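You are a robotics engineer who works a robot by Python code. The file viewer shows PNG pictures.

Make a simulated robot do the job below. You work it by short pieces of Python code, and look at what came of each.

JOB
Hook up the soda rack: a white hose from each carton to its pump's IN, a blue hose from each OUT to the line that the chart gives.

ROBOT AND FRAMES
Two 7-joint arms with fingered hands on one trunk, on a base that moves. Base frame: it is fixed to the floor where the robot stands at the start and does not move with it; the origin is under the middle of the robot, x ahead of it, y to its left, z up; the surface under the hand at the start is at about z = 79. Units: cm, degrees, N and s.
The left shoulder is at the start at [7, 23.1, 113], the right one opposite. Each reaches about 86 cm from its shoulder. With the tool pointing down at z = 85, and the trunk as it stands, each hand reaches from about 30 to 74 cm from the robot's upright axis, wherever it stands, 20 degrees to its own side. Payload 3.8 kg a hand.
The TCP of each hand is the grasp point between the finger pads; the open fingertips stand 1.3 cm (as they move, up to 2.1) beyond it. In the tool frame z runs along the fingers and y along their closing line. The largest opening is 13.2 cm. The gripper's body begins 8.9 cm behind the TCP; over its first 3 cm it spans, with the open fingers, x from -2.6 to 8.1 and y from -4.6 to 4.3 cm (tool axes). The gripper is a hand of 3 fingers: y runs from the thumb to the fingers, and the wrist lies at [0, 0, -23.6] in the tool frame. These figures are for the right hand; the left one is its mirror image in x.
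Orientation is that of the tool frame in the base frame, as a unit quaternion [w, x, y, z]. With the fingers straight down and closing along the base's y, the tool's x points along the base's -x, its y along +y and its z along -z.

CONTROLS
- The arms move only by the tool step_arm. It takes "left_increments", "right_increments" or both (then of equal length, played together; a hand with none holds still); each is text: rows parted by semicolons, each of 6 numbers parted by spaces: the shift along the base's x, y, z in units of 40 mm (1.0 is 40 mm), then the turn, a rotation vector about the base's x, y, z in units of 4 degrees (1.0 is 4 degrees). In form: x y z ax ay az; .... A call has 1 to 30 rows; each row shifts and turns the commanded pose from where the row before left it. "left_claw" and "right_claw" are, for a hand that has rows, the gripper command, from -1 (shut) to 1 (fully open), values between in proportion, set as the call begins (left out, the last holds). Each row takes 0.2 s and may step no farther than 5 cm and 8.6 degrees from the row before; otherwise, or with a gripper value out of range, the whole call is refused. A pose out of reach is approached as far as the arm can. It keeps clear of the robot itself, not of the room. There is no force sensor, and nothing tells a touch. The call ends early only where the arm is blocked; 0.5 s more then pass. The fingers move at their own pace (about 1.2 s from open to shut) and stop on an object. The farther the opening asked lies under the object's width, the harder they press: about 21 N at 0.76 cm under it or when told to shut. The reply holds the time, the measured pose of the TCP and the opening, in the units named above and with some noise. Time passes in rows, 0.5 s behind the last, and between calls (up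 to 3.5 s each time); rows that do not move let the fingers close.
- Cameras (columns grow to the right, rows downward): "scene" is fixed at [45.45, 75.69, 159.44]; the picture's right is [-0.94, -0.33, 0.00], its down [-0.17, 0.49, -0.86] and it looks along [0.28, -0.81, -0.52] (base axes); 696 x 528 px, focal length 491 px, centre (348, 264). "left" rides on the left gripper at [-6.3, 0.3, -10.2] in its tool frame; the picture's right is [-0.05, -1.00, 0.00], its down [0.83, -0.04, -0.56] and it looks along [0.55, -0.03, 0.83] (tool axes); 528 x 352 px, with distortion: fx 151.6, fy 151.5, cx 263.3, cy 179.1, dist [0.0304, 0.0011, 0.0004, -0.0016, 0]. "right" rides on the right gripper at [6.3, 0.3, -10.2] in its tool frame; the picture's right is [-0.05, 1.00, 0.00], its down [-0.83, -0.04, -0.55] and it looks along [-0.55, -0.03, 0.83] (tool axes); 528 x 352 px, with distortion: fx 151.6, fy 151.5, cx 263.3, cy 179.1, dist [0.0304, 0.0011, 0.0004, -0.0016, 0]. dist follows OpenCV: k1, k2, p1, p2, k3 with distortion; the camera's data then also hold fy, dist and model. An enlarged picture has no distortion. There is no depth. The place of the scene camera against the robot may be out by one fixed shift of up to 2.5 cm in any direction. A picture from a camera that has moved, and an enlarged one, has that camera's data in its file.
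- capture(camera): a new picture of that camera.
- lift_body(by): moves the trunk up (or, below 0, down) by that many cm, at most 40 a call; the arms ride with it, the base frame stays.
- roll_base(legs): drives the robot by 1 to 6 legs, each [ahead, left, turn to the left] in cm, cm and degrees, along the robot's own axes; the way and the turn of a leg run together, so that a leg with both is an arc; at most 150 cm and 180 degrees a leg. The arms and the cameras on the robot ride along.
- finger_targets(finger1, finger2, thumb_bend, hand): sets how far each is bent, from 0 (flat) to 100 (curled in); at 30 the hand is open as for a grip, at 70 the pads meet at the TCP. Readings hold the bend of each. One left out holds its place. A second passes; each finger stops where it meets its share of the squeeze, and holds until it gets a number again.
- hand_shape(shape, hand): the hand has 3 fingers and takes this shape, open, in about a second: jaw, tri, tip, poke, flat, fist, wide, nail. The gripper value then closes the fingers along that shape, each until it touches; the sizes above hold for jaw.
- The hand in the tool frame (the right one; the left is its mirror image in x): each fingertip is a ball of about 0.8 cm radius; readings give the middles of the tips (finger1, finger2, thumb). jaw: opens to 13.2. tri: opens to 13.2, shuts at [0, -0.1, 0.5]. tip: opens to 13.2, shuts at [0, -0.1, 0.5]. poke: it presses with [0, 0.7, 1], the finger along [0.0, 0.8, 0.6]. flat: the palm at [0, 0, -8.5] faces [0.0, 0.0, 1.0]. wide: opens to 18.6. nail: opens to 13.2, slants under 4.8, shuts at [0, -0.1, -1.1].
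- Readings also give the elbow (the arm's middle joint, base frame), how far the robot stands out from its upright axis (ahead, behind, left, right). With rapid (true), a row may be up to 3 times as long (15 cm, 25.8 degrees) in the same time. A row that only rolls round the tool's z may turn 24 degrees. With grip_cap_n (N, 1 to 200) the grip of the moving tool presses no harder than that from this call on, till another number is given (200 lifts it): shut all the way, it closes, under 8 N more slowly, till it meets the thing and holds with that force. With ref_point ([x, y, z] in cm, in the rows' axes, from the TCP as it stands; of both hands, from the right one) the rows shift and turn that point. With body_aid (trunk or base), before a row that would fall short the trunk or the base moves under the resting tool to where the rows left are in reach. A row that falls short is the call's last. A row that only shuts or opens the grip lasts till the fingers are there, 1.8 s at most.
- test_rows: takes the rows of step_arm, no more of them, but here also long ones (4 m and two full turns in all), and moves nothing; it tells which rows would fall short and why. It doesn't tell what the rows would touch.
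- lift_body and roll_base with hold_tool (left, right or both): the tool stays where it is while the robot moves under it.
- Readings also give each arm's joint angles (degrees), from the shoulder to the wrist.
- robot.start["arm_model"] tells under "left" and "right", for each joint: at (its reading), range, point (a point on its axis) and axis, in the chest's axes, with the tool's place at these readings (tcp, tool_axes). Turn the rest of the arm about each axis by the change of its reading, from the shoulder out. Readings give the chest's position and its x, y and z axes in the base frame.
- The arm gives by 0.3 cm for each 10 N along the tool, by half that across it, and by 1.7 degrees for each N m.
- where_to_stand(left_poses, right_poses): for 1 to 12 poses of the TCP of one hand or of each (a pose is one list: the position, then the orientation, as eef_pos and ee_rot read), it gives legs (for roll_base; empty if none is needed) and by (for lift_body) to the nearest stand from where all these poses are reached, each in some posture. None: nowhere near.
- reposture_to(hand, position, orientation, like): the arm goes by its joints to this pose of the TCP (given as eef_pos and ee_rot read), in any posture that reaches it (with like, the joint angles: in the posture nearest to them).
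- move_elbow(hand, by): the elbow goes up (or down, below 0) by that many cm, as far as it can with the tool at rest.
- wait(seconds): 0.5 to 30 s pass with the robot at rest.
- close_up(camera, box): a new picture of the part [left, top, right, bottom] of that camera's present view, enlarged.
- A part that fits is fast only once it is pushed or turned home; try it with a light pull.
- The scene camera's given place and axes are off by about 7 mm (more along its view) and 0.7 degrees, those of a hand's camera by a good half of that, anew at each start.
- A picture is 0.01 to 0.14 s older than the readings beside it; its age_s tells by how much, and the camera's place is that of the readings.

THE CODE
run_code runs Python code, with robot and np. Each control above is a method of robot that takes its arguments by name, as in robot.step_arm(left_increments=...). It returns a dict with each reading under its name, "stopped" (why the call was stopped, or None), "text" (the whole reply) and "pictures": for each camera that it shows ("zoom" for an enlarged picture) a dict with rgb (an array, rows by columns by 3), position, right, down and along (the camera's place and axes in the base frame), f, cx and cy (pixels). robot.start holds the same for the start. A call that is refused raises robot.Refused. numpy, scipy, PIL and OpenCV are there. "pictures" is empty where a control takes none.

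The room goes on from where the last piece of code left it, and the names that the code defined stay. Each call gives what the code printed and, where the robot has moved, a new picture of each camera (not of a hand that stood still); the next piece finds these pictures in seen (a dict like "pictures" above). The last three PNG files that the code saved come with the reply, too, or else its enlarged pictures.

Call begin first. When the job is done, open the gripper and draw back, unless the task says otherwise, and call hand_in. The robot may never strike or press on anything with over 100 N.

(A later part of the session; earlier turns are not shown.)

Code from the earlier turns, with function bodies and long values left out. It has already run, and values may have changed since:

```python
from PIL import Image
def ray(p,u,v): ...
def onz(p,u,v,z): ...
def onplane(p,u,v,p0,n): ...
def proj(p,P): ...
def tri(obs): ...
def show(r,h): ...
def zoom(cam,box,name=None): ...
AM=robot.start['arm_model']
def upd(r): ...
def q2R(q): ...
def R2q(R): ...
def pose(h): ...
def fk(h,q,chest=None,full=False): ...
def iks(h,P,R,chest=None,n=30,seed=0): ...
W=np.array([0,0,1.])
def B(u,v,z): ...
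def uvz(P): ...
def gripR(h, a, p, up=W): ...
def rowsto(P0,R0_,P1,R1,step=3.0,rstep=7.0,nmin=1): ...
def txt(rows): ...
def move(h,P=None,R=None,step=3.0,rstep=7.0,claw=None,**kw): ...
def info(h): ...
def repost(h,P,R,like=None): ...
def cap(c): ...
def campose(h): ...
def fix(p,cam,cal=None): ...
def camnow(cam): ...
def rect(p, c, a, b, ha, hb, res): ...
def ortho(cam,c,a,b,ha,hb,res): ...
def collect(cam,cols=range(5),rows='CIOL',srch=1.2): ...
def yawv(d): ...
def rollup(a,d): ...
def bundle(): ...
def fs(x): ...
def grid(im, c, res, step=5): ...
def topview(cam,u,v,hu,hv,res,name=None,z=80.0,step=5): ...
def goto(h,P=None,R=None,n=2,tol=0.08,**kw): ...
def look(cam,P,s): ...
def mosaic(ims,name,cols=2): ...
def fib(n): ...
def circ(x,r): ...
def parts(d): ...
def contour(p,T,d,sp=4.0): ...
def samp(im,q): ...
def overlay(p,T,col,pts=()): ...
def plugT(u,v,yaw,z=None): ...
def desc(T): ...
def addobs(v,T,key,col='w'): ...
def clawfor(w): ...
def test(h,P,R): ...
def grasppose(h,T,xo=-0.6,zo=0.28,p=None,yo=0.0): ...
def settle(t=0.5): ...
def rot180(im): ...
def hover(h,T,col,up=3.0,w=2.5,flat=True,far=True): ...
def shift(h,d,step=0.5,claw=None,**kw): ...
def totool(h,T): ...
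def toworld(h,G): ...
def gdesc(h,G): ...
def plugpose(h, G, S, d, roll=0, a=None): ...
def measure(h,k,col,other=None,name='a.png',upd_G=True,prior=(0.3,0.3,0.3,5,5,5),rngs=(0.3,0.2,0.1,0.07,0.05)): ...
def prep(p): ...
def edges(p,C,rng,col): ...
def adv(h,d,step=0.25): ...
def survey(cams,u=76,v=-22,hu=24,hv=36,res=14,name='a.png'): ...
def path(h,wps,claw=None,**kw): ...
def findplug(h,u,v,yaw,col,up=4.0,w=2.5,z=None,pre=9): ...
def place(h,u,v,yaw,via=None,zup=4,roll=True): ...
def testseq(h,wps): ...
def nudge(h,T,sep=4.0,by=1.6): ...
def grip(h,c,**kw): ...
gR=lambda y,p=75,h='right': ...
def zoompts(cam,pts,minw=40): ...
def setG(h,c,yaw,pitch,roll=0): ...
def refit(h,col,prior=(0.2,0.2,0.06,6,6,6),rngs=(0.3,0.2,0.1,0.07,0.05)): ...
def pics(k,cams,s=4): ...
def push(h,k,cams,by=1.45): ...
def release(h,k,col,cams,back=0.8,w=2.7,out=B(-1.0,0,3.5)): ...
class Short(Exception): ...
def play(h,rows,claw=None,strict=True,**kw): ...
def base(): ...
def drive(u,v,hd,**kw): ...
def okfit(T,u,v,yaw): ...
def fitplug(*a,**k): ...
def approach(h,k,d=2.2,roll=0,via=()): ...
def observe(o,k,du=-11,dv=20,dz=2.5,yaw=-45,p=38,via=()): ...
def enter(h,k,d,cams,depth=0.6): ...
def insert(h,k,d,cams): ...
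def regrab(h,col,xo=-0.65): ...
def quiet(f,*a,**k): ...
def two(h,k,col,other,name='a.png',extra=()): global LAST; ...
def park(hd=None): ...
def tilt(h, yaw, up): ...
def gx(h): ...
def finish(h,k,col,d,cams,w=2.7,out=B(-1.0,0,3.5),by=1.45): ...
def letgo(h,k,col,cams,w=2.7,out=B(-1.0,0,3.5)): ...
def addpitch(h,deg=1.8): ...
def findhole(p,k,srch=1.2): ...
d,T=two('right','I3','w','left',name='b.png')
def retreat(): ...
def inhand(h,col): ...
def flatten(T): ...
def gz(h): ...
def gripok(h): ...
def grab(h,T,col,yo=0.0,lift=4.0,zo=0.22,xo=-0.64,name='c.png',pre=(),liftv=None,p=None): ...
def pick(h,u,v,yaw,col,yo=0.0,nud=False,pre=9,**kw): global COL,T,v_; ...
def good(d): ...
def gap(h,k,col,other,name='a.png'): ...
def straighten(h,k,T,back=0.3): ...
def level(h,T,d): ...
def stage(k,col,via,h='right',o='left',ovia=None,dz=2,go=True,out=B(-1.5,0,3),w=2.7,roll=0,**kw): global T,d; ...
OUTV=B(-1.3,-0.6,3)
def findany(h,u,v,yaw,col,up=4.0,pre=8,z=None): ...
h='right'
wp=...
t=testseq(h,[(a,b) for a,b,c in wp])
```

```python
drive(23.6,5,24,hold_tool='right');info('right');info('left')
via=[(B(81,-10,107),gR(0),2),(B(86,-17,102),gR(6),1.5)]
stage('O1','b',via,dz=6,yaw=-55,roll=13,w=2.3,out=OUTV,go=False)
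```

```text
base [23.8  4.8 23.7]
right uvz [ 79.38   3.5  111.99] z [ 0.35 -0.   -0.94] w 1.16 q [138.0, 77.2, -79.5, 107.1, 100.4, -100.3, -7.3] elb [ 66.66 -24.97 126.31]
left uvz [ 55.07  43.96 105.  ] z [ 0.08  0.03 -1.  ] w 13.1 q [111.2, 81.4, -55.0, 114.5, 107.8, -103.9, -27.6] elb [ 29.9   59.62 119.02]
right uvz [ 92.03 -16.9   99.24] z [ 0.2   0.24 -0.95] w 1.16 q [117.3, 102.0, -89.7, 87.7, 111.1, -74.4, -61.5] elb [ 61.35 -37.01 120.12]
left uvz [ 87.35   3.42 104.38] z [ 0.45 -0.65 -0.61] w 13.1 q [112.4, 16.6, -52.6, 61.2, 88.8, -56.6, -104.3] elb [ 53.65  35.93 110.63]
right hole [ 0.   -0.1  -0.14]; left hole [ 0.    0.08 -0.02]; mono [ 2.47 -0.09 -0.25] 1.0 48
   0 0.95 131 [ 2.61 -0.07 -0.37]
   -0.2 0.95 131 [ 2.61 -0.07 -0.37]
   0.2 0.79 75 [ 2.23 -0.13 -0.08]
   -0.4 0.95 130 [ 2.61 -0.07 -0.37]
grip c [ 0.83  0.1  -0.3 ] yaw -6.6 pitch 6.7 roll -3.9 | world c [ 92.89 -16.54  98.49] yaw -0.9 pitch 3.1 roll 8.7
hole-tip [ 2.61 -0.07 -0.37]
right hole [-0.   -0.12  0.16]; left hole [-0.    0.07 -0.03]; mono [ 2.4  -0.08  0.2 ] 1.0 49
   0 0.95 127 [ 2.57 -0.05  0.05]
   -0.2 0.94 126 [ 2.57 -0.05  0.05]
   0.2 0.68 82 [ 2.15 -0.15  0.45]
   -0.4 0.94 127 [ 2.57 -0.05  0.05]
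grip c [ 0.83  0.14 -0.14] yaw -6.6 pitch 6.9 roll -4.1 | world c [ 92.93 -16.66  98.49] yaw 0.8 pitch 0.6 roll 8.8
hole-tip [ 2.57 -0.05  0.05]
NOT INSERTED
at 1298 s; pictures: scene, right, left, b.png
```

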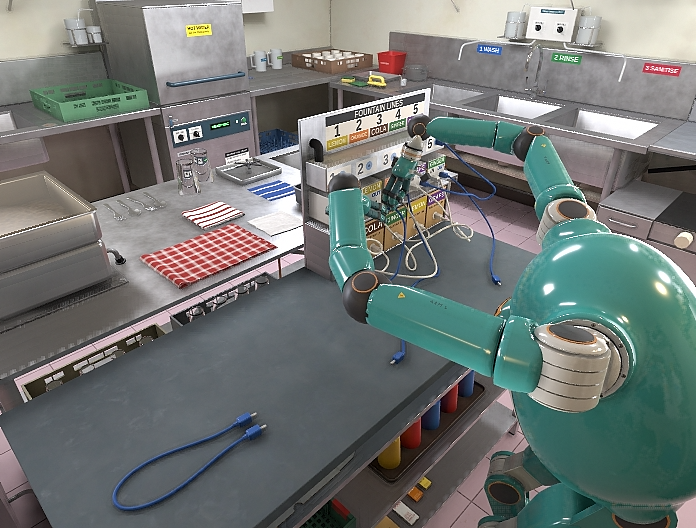

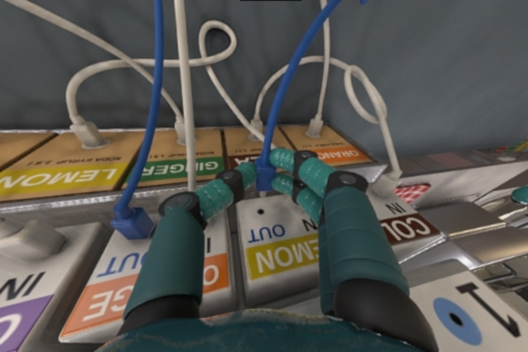

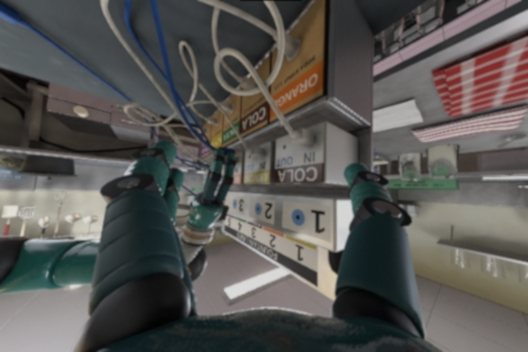

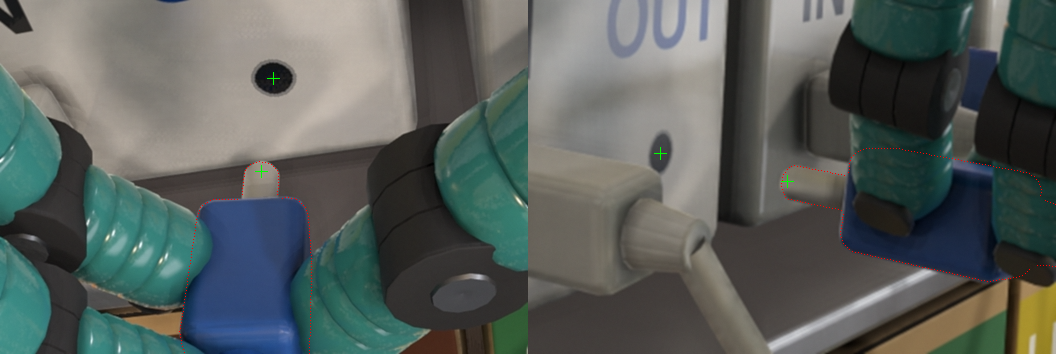

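```python
print('DONE',finish('right','O1','b',d,['right','left'],out=OUTV,w=2.3))
```

```text
asked [ 3.17 -0.05  0.05] got [ 2.97 -0.18  0.09]
push 1.45 got [1.06 0.14 0.03]
pull got 0.00
w 2.35 [[1.25, 1.97, 0.5], [-1.28, 2.11, 0.51], [0.05, -2.23, 0.4]]
right gap [-0.03  0.08  0.11] 1.0 101
left gap [-0.31  0.42  0.05] 0.94 103
DONE True
at 1309 s; pictures: scene, right, a.png
```

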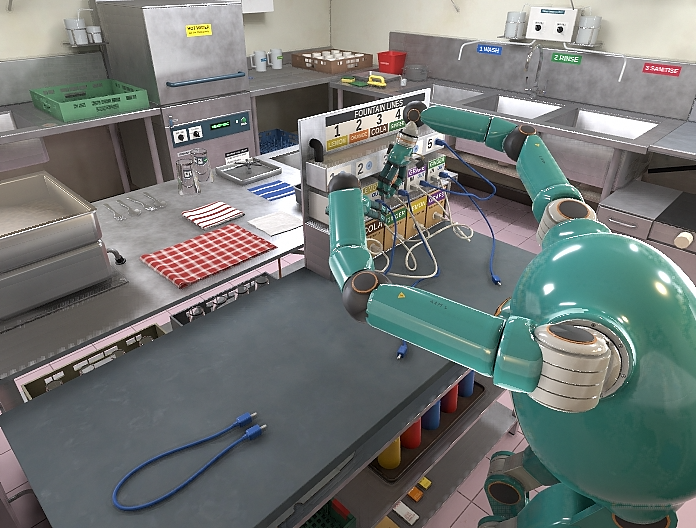

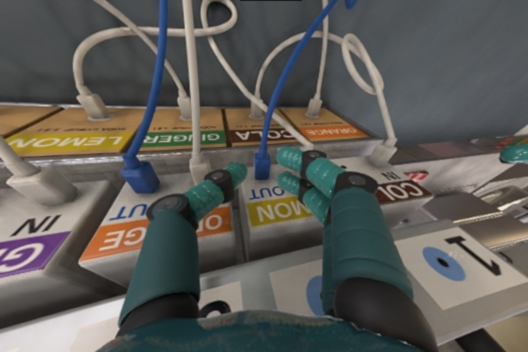

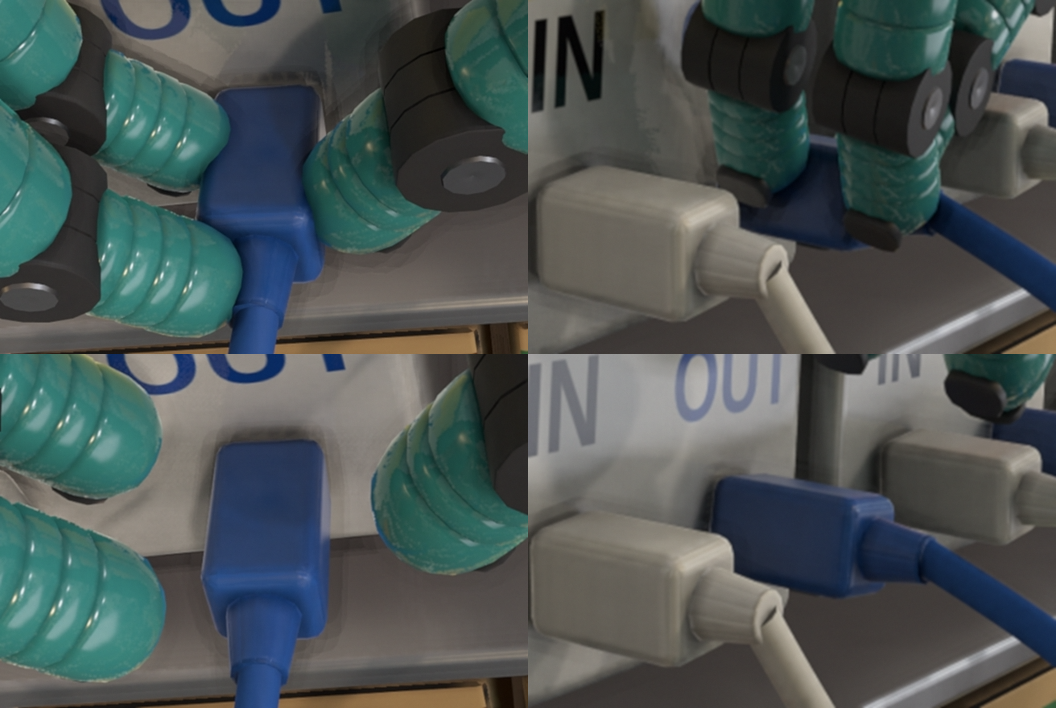

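```python
shift('left',B(-2,2,6),2.0)
retreat();park()
drive(23.6,40,24)
im1,_=topview('right',74,20,24,44,12,z=79.6)
mosaic([im1],'a.png')
COL='b'
T,v_=findplug('right',71.3,53.6,-92,'b');mosaic([rot180(overlay(v_,T,'b'))],'b.png')
```

```text
base [23.9 39.5 23.9]
right uvz [71.27 54.42 84.68] z [-0.01 -0.26 -0.96] w 2.53 q [119.9, 35.8, -96.7, 83.7, 104.5, -86.7, 95.4] elb [ 70.14  31.92 116.02]
fit n [115] med err 0.004 inl 0.99 dx [ 0.07 -0.08 -0.03  0.4   1.07 -5.32]
c [71.22 53.53 79.92] yaw -97.3 pitch -1.1 roll 0.3
at 1328 s; pictures: scene, right, left, a.png, b.png
```

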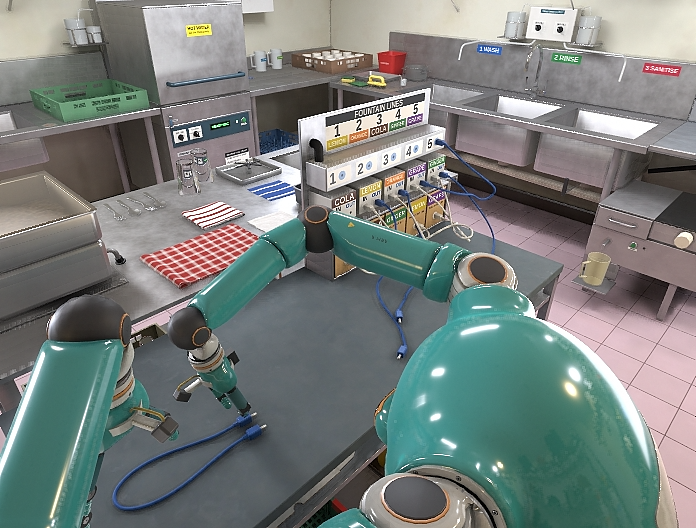

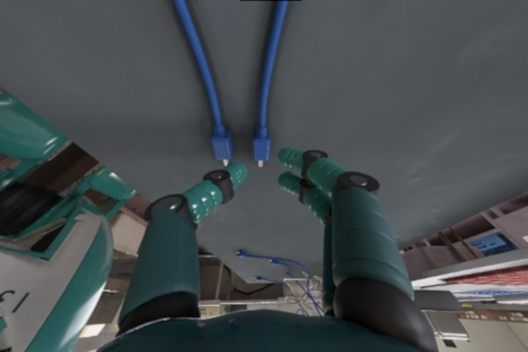

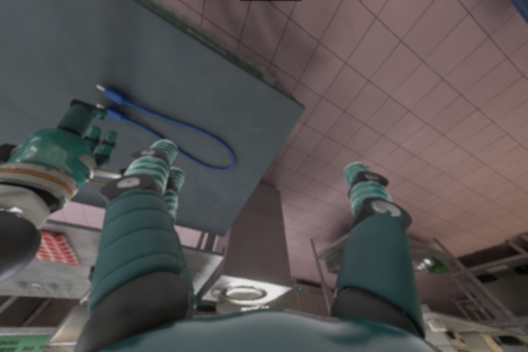

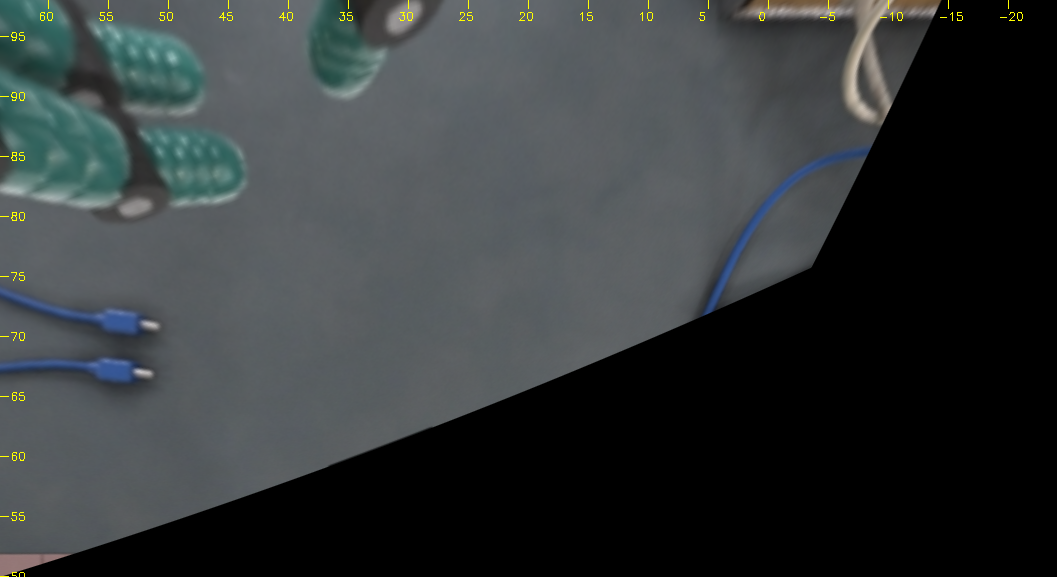

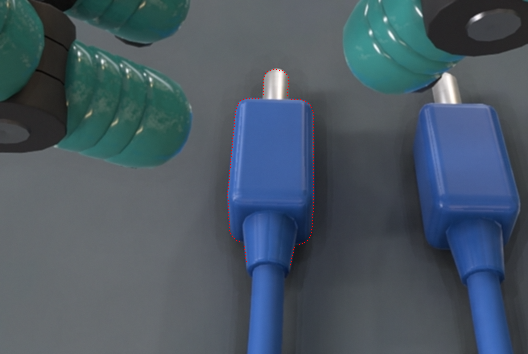

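```python
grab('right',flatten(T),'b',yo=0.12,xo=-0.68,pre=[rot180(overlay(v_,T,'b'))]);print(gx('right'),gz('right'))
```

```text
at grasp err [ 0.09 -0.27 -0.12] 0.98 104
w 1.15 [[1.15, 1.22, 0.46], [-1.27, 1.4, 0.44], [0.06, -1.33, 0.32]]
w 1.11 grip c [ 1.06  0.24 -0.21] yaw -4.9 pitch 0.9 roll -3.6 0.98
1.0571854925844941 -0.20908856603024883
at 1335 s; pictures: scene, right, c.png
```

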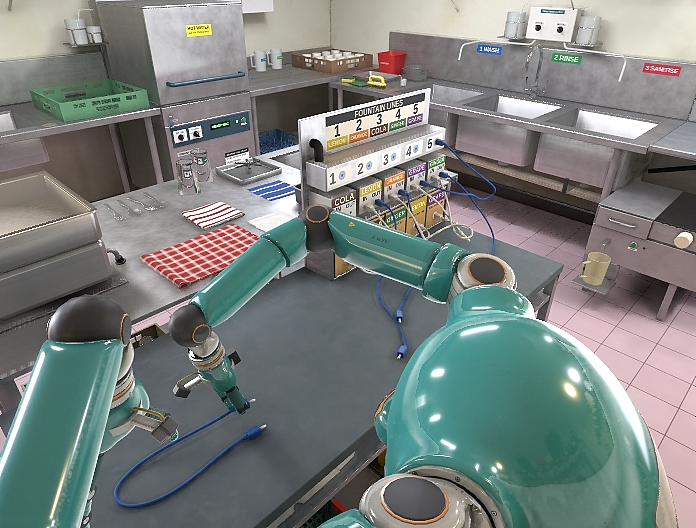

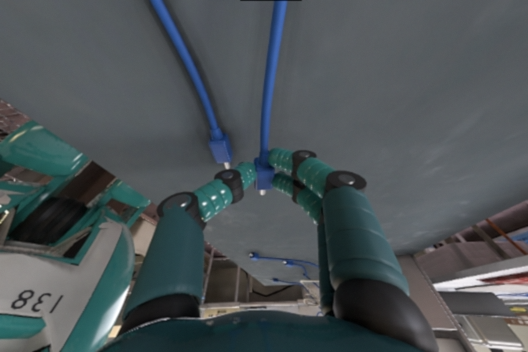

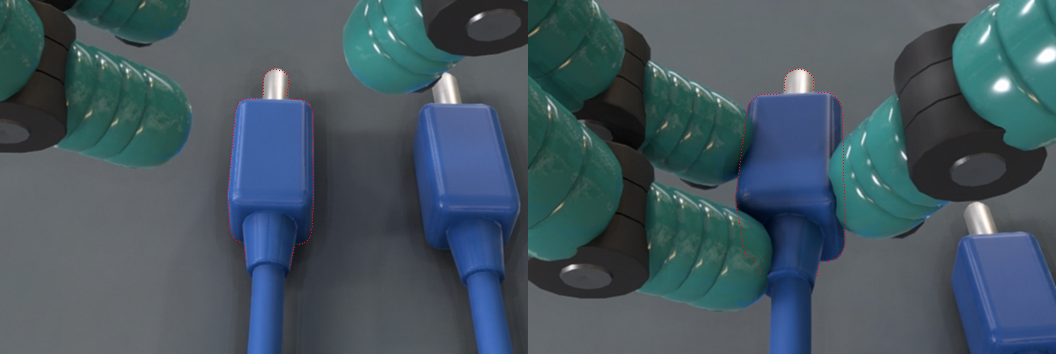

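```python
h='right';addpitch(h,1.8)
wp=[(B(73,40,92),gR(-85),2),(B(78,20,102),gR(-55),2),(B(81,8,106),gR(-20),2)]
t=testseq(h,[(a,b) for a,b,c in wp]);print(t)
path(h,wp);settle()
drive(23.6,16,24,hold_tool='right');info('right');info('left')
via=[(B(82,-1,105),gR(0),2),(B(86,-6,102),gR(6),1.5)]
stage('O0','b',via,dz=6,yaw=-55,roll=13,w=2.3,out=OUTV,go=False)
```

```text
every row is in reach
base [23.3 15.8 24.1]
right uvz [ 81.11   7.51 106.16] z [ 0.25 -0.08 -0.96] w 1.12 q [135.8, 86.3, -90.3, 109.1, 100.4, -96.0, 3.2] elb [ 64.76 -18.41 124.98]
left uvz [ 54.13  56.03 104.92] z [ 0.08  0.04 -1.  ] w 13.1 q [105.8, 80.9, -49.6, 115.1, 106.4, -106.0, -26.6] elb [ 29.17  70.79 117.9 ]
right uvz [91.99 -5.96 99.04] z [ 0.21  0.24 -0.95] w 1.12 q [118.2, 102.0, -92.5, 87.7, 110.5, -72.6, -60.2] elb [ 60.68 -25.63 120.72]
left uvz [ 87.12  14.61 104.06] z [ 0.46 -0.65 -0.61] w 13.1 q [110.4, 14.5, -49.3, 60.4, 85.3, -58.3, -105.2] elb [ 52.95  46.41 109.78]
right hole [-0.   -0.07  0.06]; left hole [-0.   -0.09  0.1 ]; mono [2.46 0.26 0.08] 0.98 43
   0 0.94 124 [2.37 0.24 0.13]
   -0.2 0.78 60 [ 2.64  0.3  -0.07]
   0.2 0.94 124 [2.37 0.24 0.13]
   -0.4 0.75 63 [ 2.66  0.3  -0.07]
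grip c [ 1.06  0.09 -0.28] yaw -5.6 pitch 3.3 roll -4.5 | world c [93.13 -5.62 98.3 ] yaw -0.9 pitch 0.5 roll 8.1
hole-tip [2.37 0.24 0.13]
NOT INSERTED
at 1356 s; pictures: scene, right, left, b.png
```

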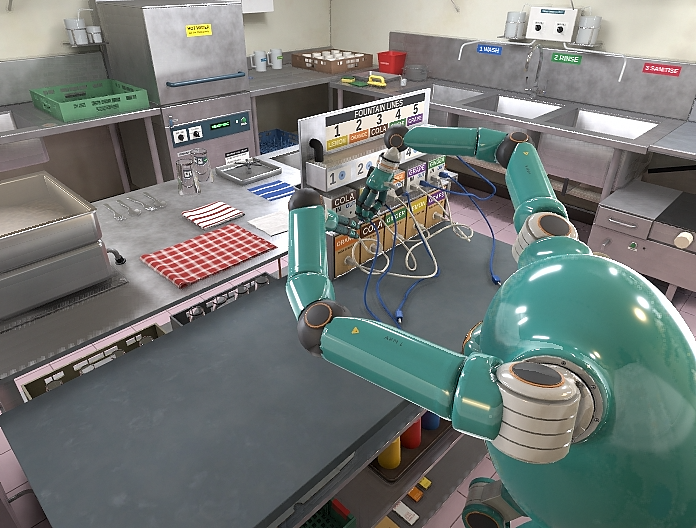

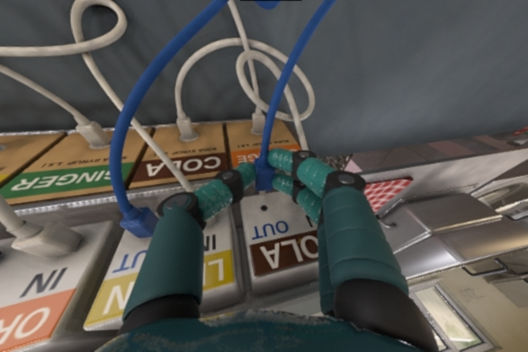

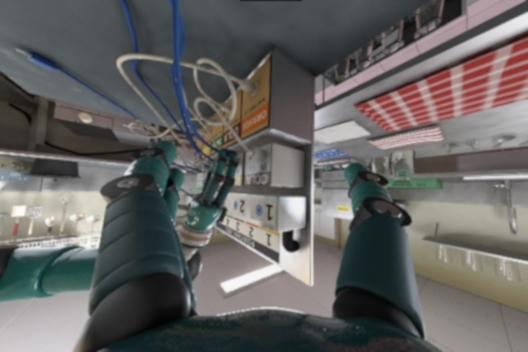

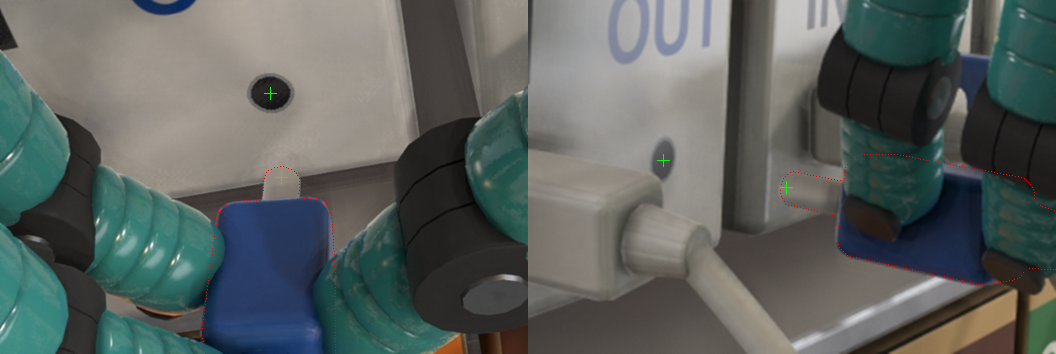

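```python
level('right',T,d)
stage('O0','b',None,w=2.3,out=OUTV)
```

```text
move err right [0.28 0.09 0.07] 0.2
right hole [ 0.   -0.03  0.05]; left hole [ 0.   -0.07  0.1 ]; mono [ 2.39  0.   -0.05] 1.0 41
   0 0.95 121 [ 2.32 -0.01 -0.01]
   -0.2 0.77 105 [ 2.38  0.04 -0.18]
   0.2 0.93 122 [ 2.32 -0.01 -0.01]
   -0.4 0.8 45 [ 2.83  0.11 -0.38]
grip c [ 0.83  0.06 -0.35] yaw -5.6 pitch 3.2 roll -4.9 | world c [93.18 -5.4  98.43] yaw 0.5 pitch 0.4 roll 7.6
hole-tip [ 2.32 -0.01 -0.01]
asked [ 2.92 -0.01 -0.01] got [ 2.66 -0.06 -0.04]
push 1.45 got [ 1.05  0.   -0.02]
pull got -0.08
w 2.43 [[1.18, 2.0, 0.49], [-1.23, 1.96, 0.54], [0.01, -2.12, 0.37]]
right gap [-0.2   0.13  0.11] 1.0 99
left gap [-0.11  0.01  0.04] 0.83 102
DONE O0 True
at 1368 s; pictures: scene, right, b.png, a.png
```

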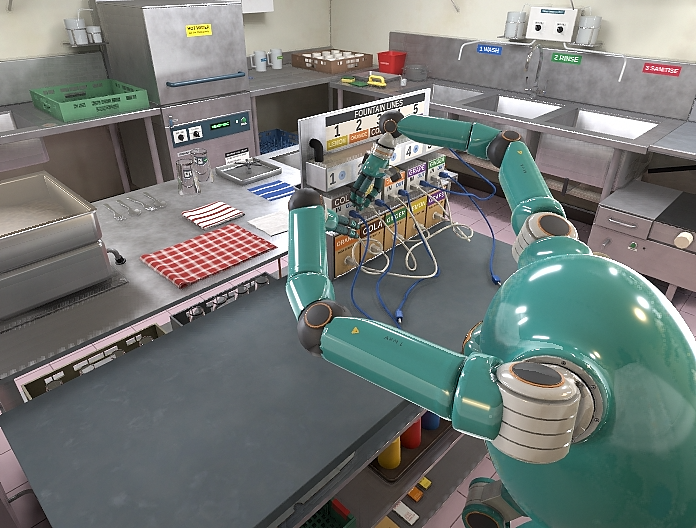

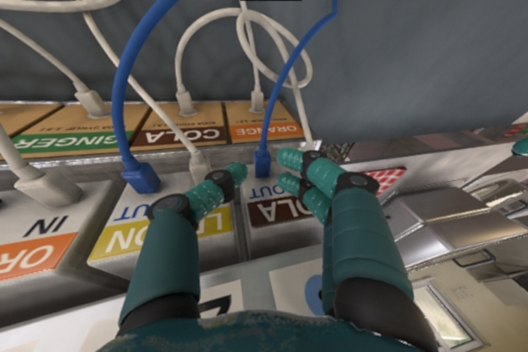

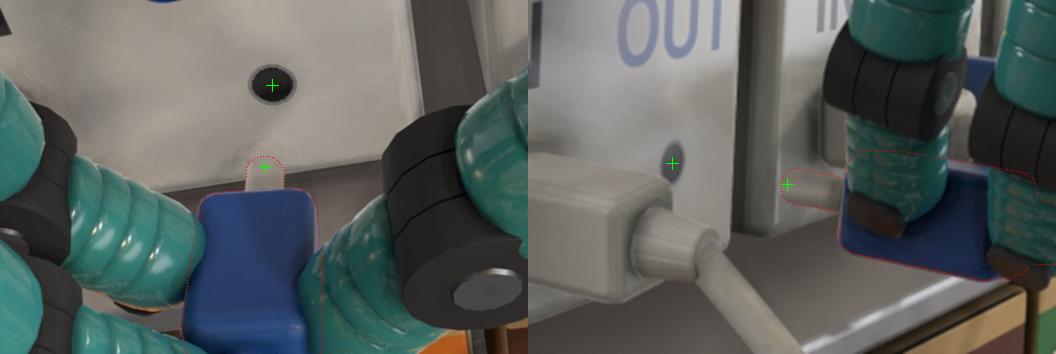

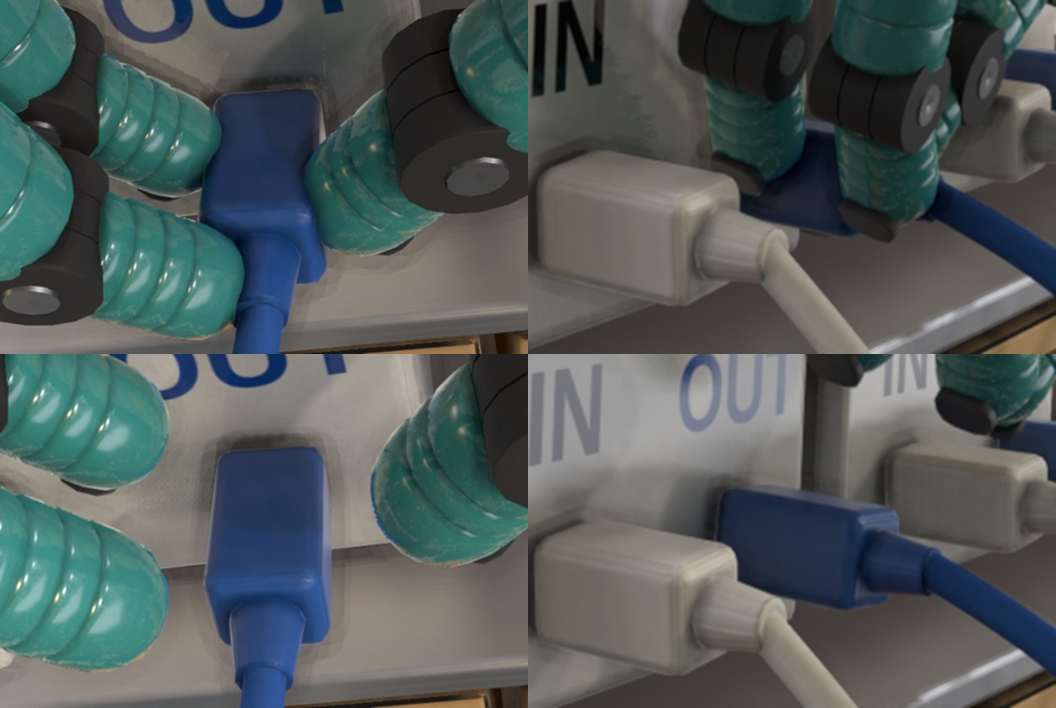

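```python
shift('left',B(-2,2,6),2.0)
retreat();park()
drive(23.6,-16,24)
im,_=topview('scene',76,-4,28,50,12,'a.png',z=79.6)
im,_=topview('left',72,10,24,36,14,'b.png',z=79.6)
im,_=topview('right',72,-22,24,36,14,'c.png',z=79.6)
```

```text
base [ 23.6 -16.2  24. ]
at 1381 s; pictures: scene, right, left, a.png, b.png, c.png
```

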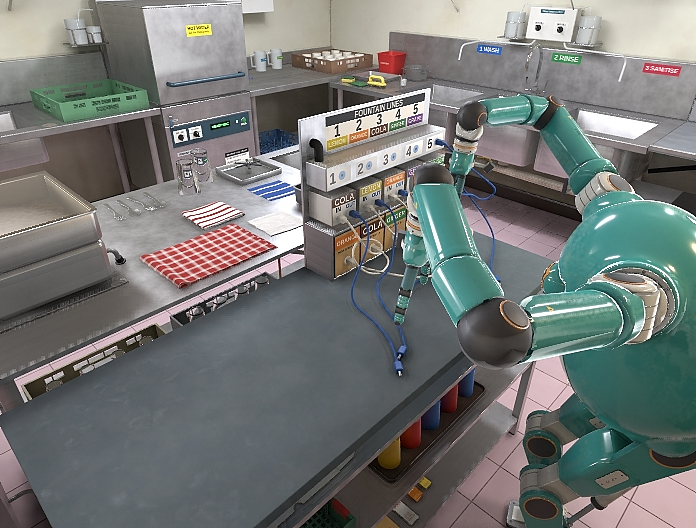

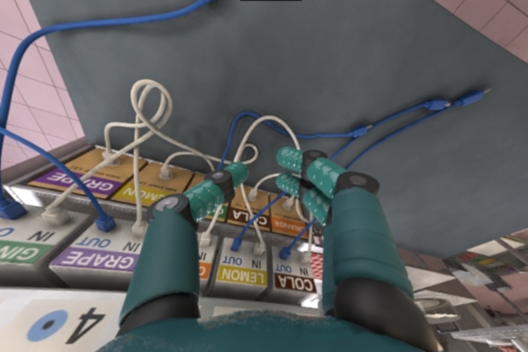

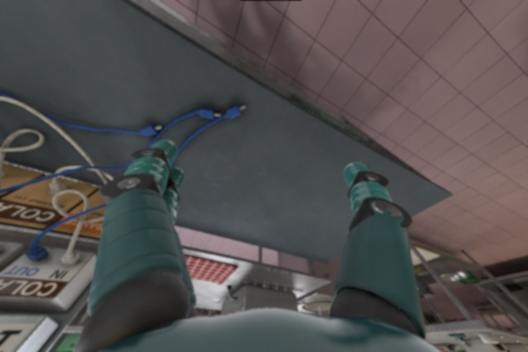

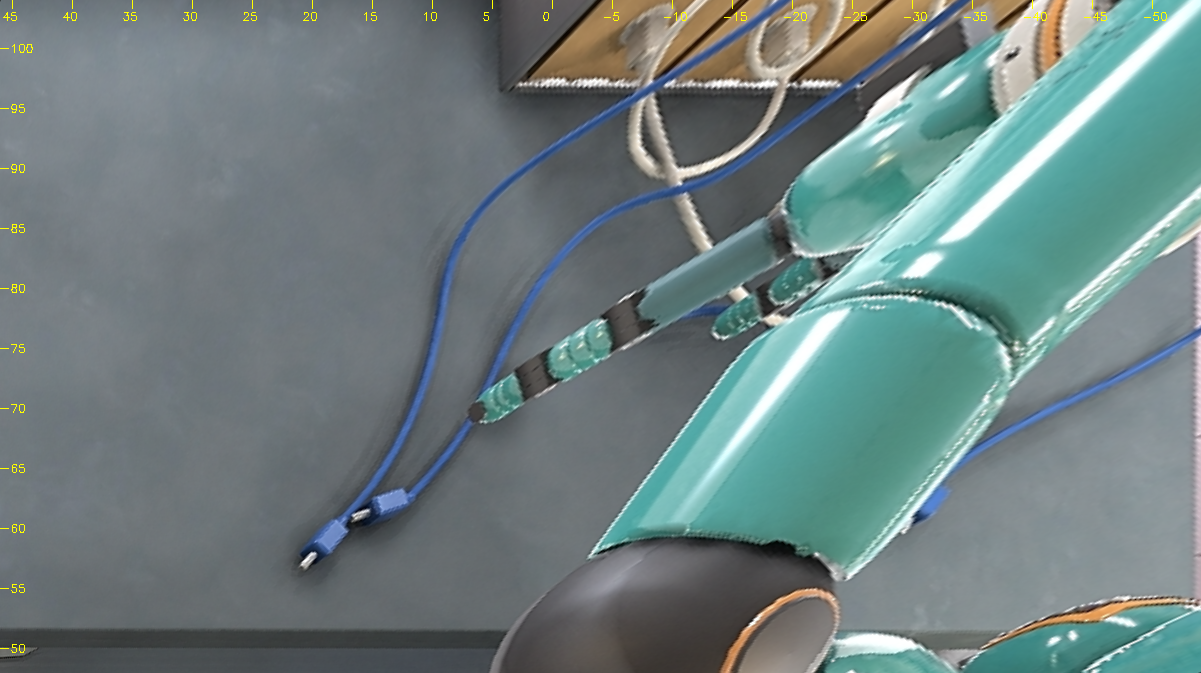

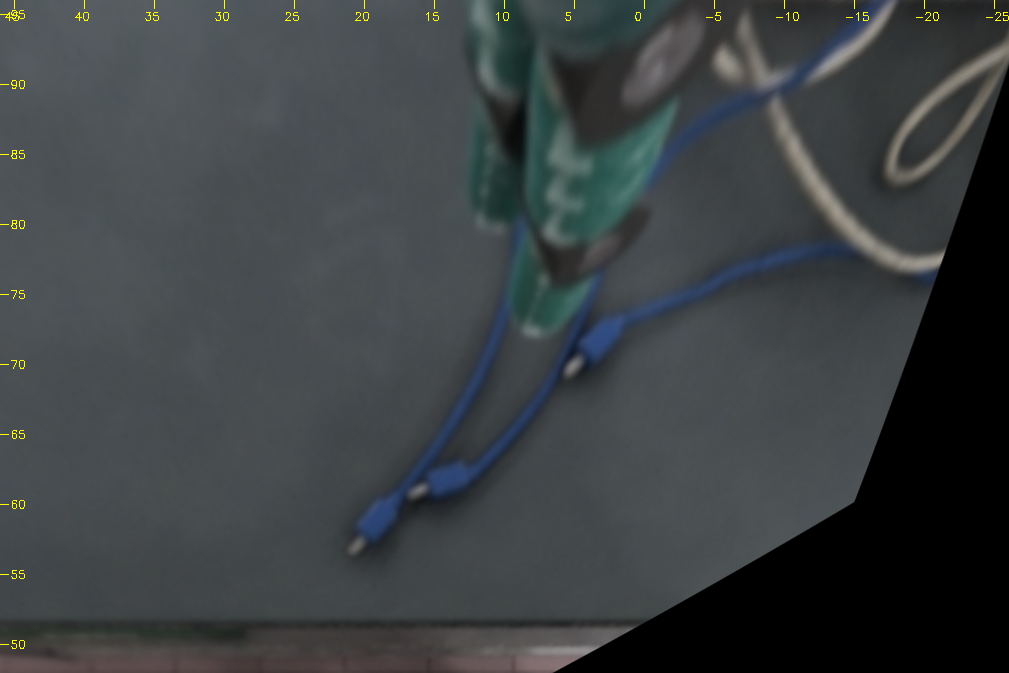

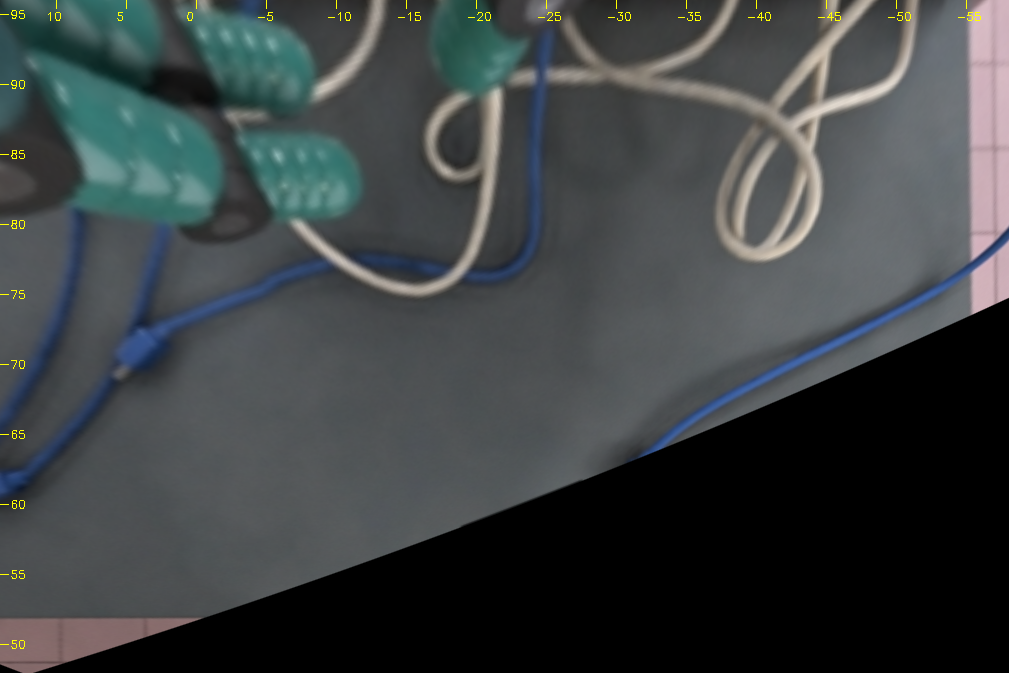

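```python
print(AM['right']['range']);info('right')
for y in (130,140,148,155,165):
    P,R=grasppose('right',plugT(61.8,-31,y))
    print(y,testseq('right',[(B(66,-28,96),gR(80)),(P+W*6,R),(P,R)])[:200])
for y in (-190,-200,-212):
    P,R=grasppose('right',plugT(61.8,-31,y))
    print(y,testseq('right',[(B(66,-28,96),gR(-60)),(B(66,-28,96),gR(-140)),(P+W*6,R),(P,R)])[:200])
```

```text
[[-66.0, 170.0], [-23.0, 147.0], [-147.0, 147.0], [2.0, 144.0], [-164.0, 164.0], [-115.0, 115.0], [-172.0, 172.0]]
right uvz [ 73.22 -19.77 104.97] z [ 0.07  0.04 -1.  ] w 2.42 q [137.0, 85.3, -88.3, 115.8, 113.8, -91.3, -31.2] elb [ 65.   -49.61 124.92]
130 every row is in reach
140 every row is in reach
148 every row is in reach
155 every row is in reach
165 right hand would fall short: row 3 (row 3: joint 6, 7 at its end (1 is at the shoulder); short by 5.1 cm and 0.0 degrees; another posture of the arm reaches the last pose; with body_aid the robot look
-190 every row is in reach
-200 right hand would fall short: row 3, 4 (row 3: joint 7 at its end (1 is at the shoulder); short by 1.4 cm and 8.0 degrees; another posture of the arm reaches the last pose; with body_aid the robot look
-212 right hand would fall short: row 3, 4 (row 3: joint 3, 7 at its end (1 is at the shoulder); short by 2.7 cm and 19.0 degrees; another posture of the arm reaches the last pose; with body_aid the robot
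at 1381 s; pictures: scene
```

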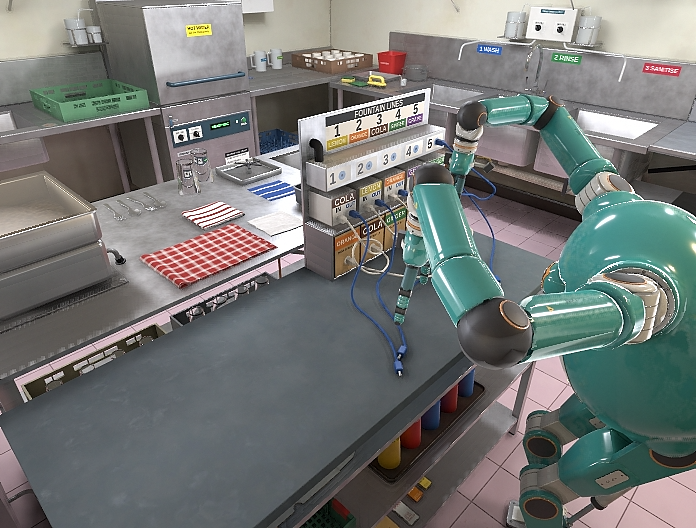

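```python
path('right',[(B(66,-28,96),gR(80),3)])
print(pick('right',61.8,-31,147,'b',yo=0.05,xo=-0.68,pre=7),gx('right'),gz('right'));info('right')
```

```text
right uvz [ 62.37 -31.38  84.65] z [-0.22  0.14 -0.97] w 2.58 q [105.7, 109.5, -97.8, 138.6, 105.1, -63.7, -168.8] elb [ 57.45 -60.4  119.02]
fit n [122] med err 0.005 inl 0.96 dx [-0.05 -0.09 -0.03  0.19  0.56 -3.03]
c [ 61.89 -30.95  79.92] yaw 144.0 pitch -0.6 roll 0.2
at grasp err [ 0.19 -0.1  -0.24] 1.0 102
w 1.49 [[1.16, 1.48, 0.32], [-1.25, 1.53, 0.44], [-0.02, -1.21, 0.29]]
w 1.46 grip c [ 0.81  0.22 -0.3 ] yaw -10.4 pitch 1.4 roll -2.5 0.98
True 0.8060729061543433 -0.29935410159640896
right uvz [ 62.41 -31.46  84.38] z [-0.21  0.15 -0.97] w 1.46 q [103.4, 110.2, -96.2, 139.0, 104.3, -62.4, -166.4] elb [ 57.5  -60.83 118.68]
at 1394 s; pictures: scene, right, c.png
```

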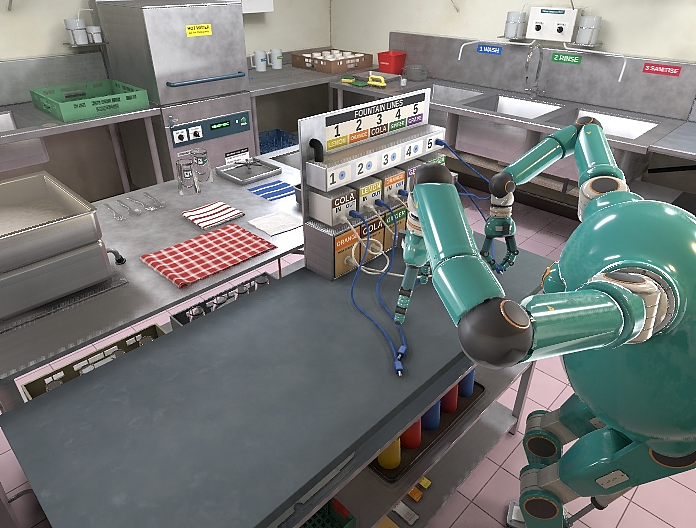

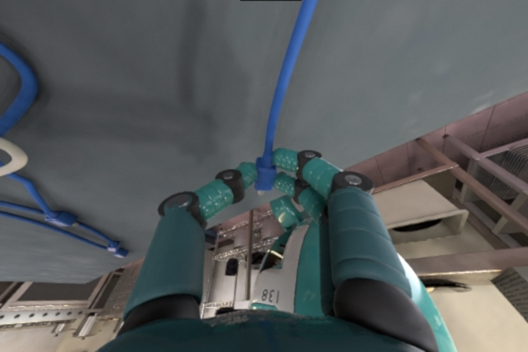

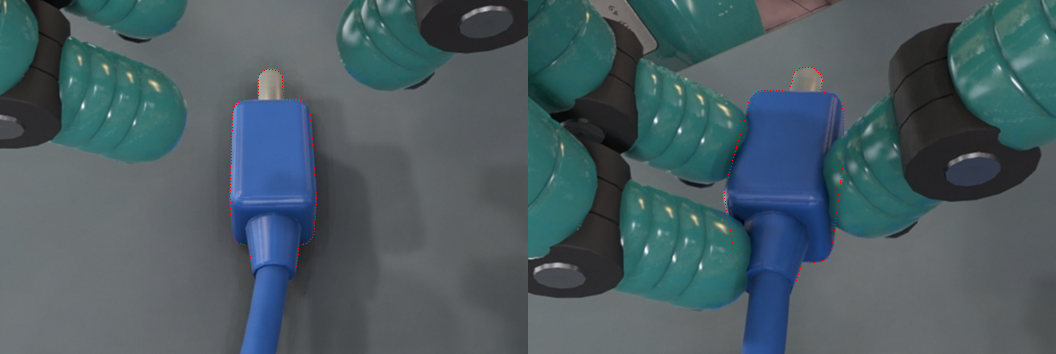

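```python
addpitch('right',1.8)
via=[(B(64,-29,94),gR(100),2),(B(68,-27,102),gR(45),2),(B(76,-30,112),gR(5),2),(B(86,-37,113),gR(6),1.5)]
stage('L3','b',via,dz=3,yaw=-50,go=False)
```

```text
right uvz [ 93.97 -37.2  110.75] z [ 0.21  0.04 -0.98] w 1.48 q [122.2, 88.8, -73.9, 70.7, 96.4, -101.1, -66.0] elb [ 65.14 -51.72 122.01]
left uvz [ 88.94 -17.04 113.  ] z [ 0.51 -0.6  -0.62] w 13.1 q [122.3, 13.2, -48.3, 49.0, 89.1, -62.3, -103.1] elb [ 53.16  11.76 116.66]
right hole [-0.   -0.03  0.1 ]; left hole [-0.    0.1   0.05]; mono [ 1.94 -0.09  0.11] 0.94 49
   0 0.9 114 [ 2.12 -0.07 -0.05]
   -0.2 0.9 114 [ 2.12 -0.07 -0.05]
   0.2 0.88 58 [ 1.75 -0.11  0.25]
   -0.4 0.9 116 [ 2.12 -0.07 -0.05]
grip c [ 0.88  0.09 -0.14] yaw -9.1 pitch 3.7 roll -0.8 | world c [ 94.91 -36.94 110.12] yaw 1.0 pitch 0.8 roll -0.8
hole-tip [ 2.12 -0.07 -0.05]
NOT INSERTED
at 1408 s; pictures: scene, right, left, b.png
```

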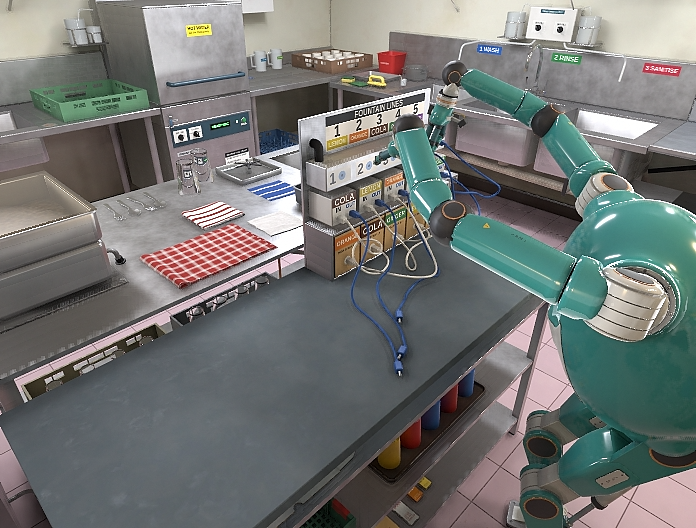

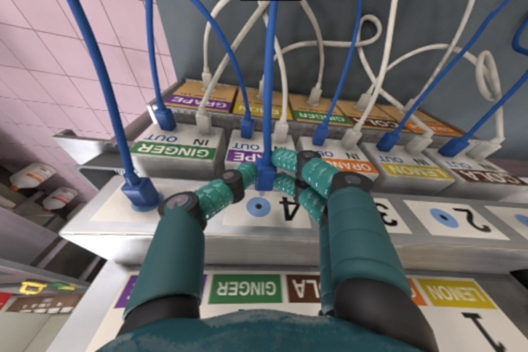

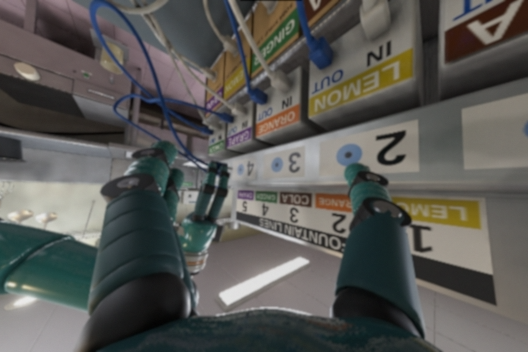

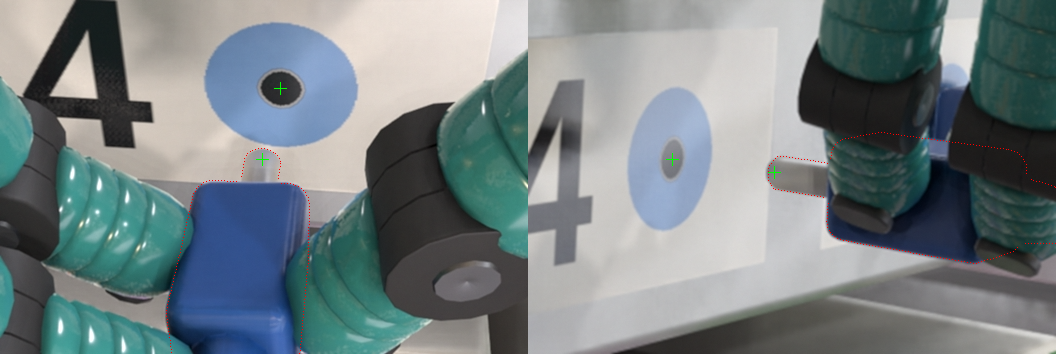

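```python
print('DONE',finish('right','L3','b',d,['right','left'],out=B(-1.5,0,3),w=2.7))
```

```text
asked [ 2.72 -0.07 -0.05] got [ 2.71 -0.14 -0.05]
push 1.45 got [ 0.98  0.09 -0.06]
pull got -0.10
w 2.65 [[1.19, 2.13, 0.53], [-1.23, 2.15, 0.63], [0.0, -2.36, 0.42]]
right gap [-0.11  0.11  0.  ] 0.97 103
left gap [0.05 0.   0.05] 0.87 97
DONE True
at 1419 s; pictures: scene, right, a.png
```

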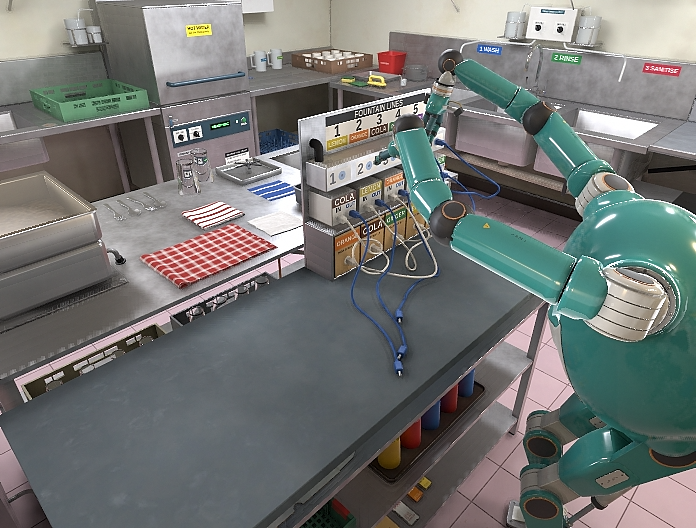

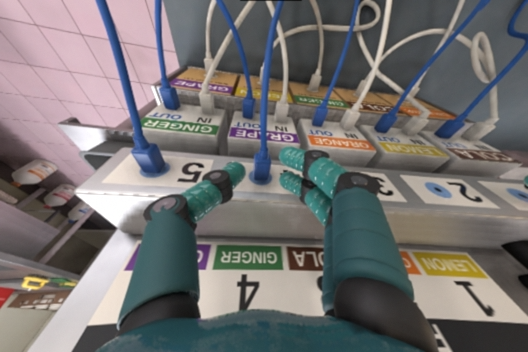

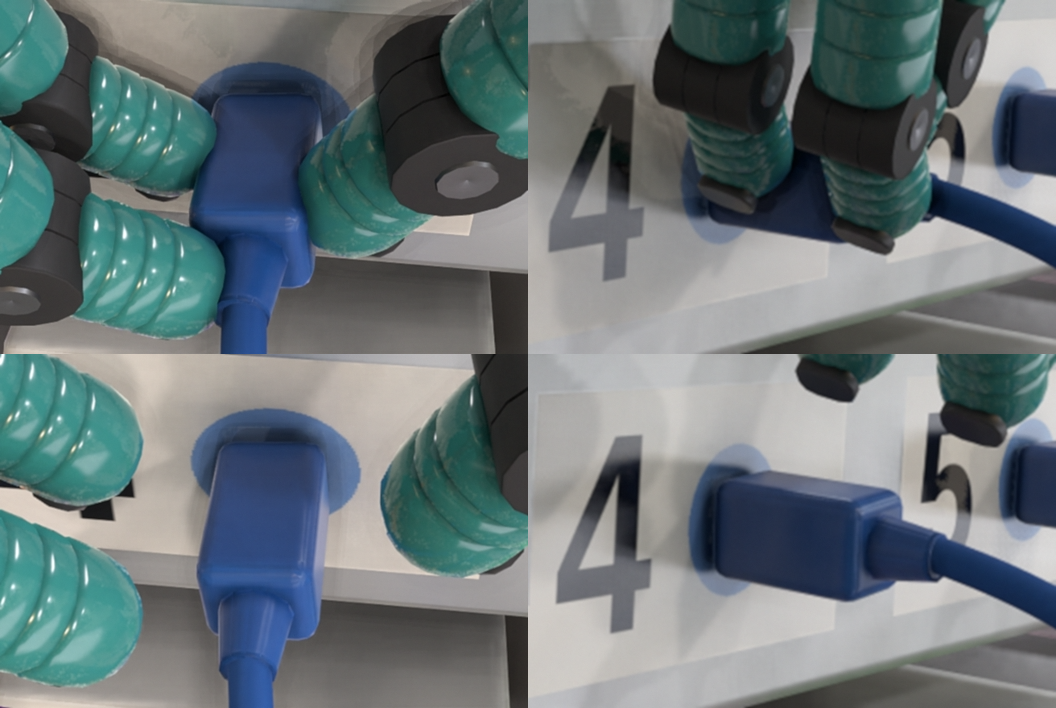

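```python
def retreatL():
    shift('left',B(-3,2,4),2.0)
    u,v,h0=base();f=yawv(h0);l=yawv(h0+90);o=B(u,v,0);P=uvz(pose('left')[0])
    path('left',[(B(min(P[0],74),P[1]+10,P[2]),None,2.5),(o+f*46+l*26+W*106,gR(h0,85,'left'),3.5)])
    P=uvz(pose('right')[0])
    path('right',[(B(P[0]-7,P[1]+2,P[2]+2),gR(8,70),2.0),(B(76,P[1]+9,113),gR(15,70),2.5),(B(72,P[1]+13,108),gR(20,78),2.5)])
retreatL();park()
drive(23.6,28,24)
for y in (130,140,148):
    P,R=grasppose('right',plugT(59,19,y))
    print(y,testseq('right',[(B(64,20,96),gR(80)),(P+W*6,R),(P,R)])[:200])
im,_=topview('right',72,4,24,30,16,'c.png',z=79.6)
```

```text
base [23.4 29.2 24. ]
130 every row is in reach
140 every row is in reach
148 every row is in reach
at 1434 s; pictures: scene, right, left, c.png
```

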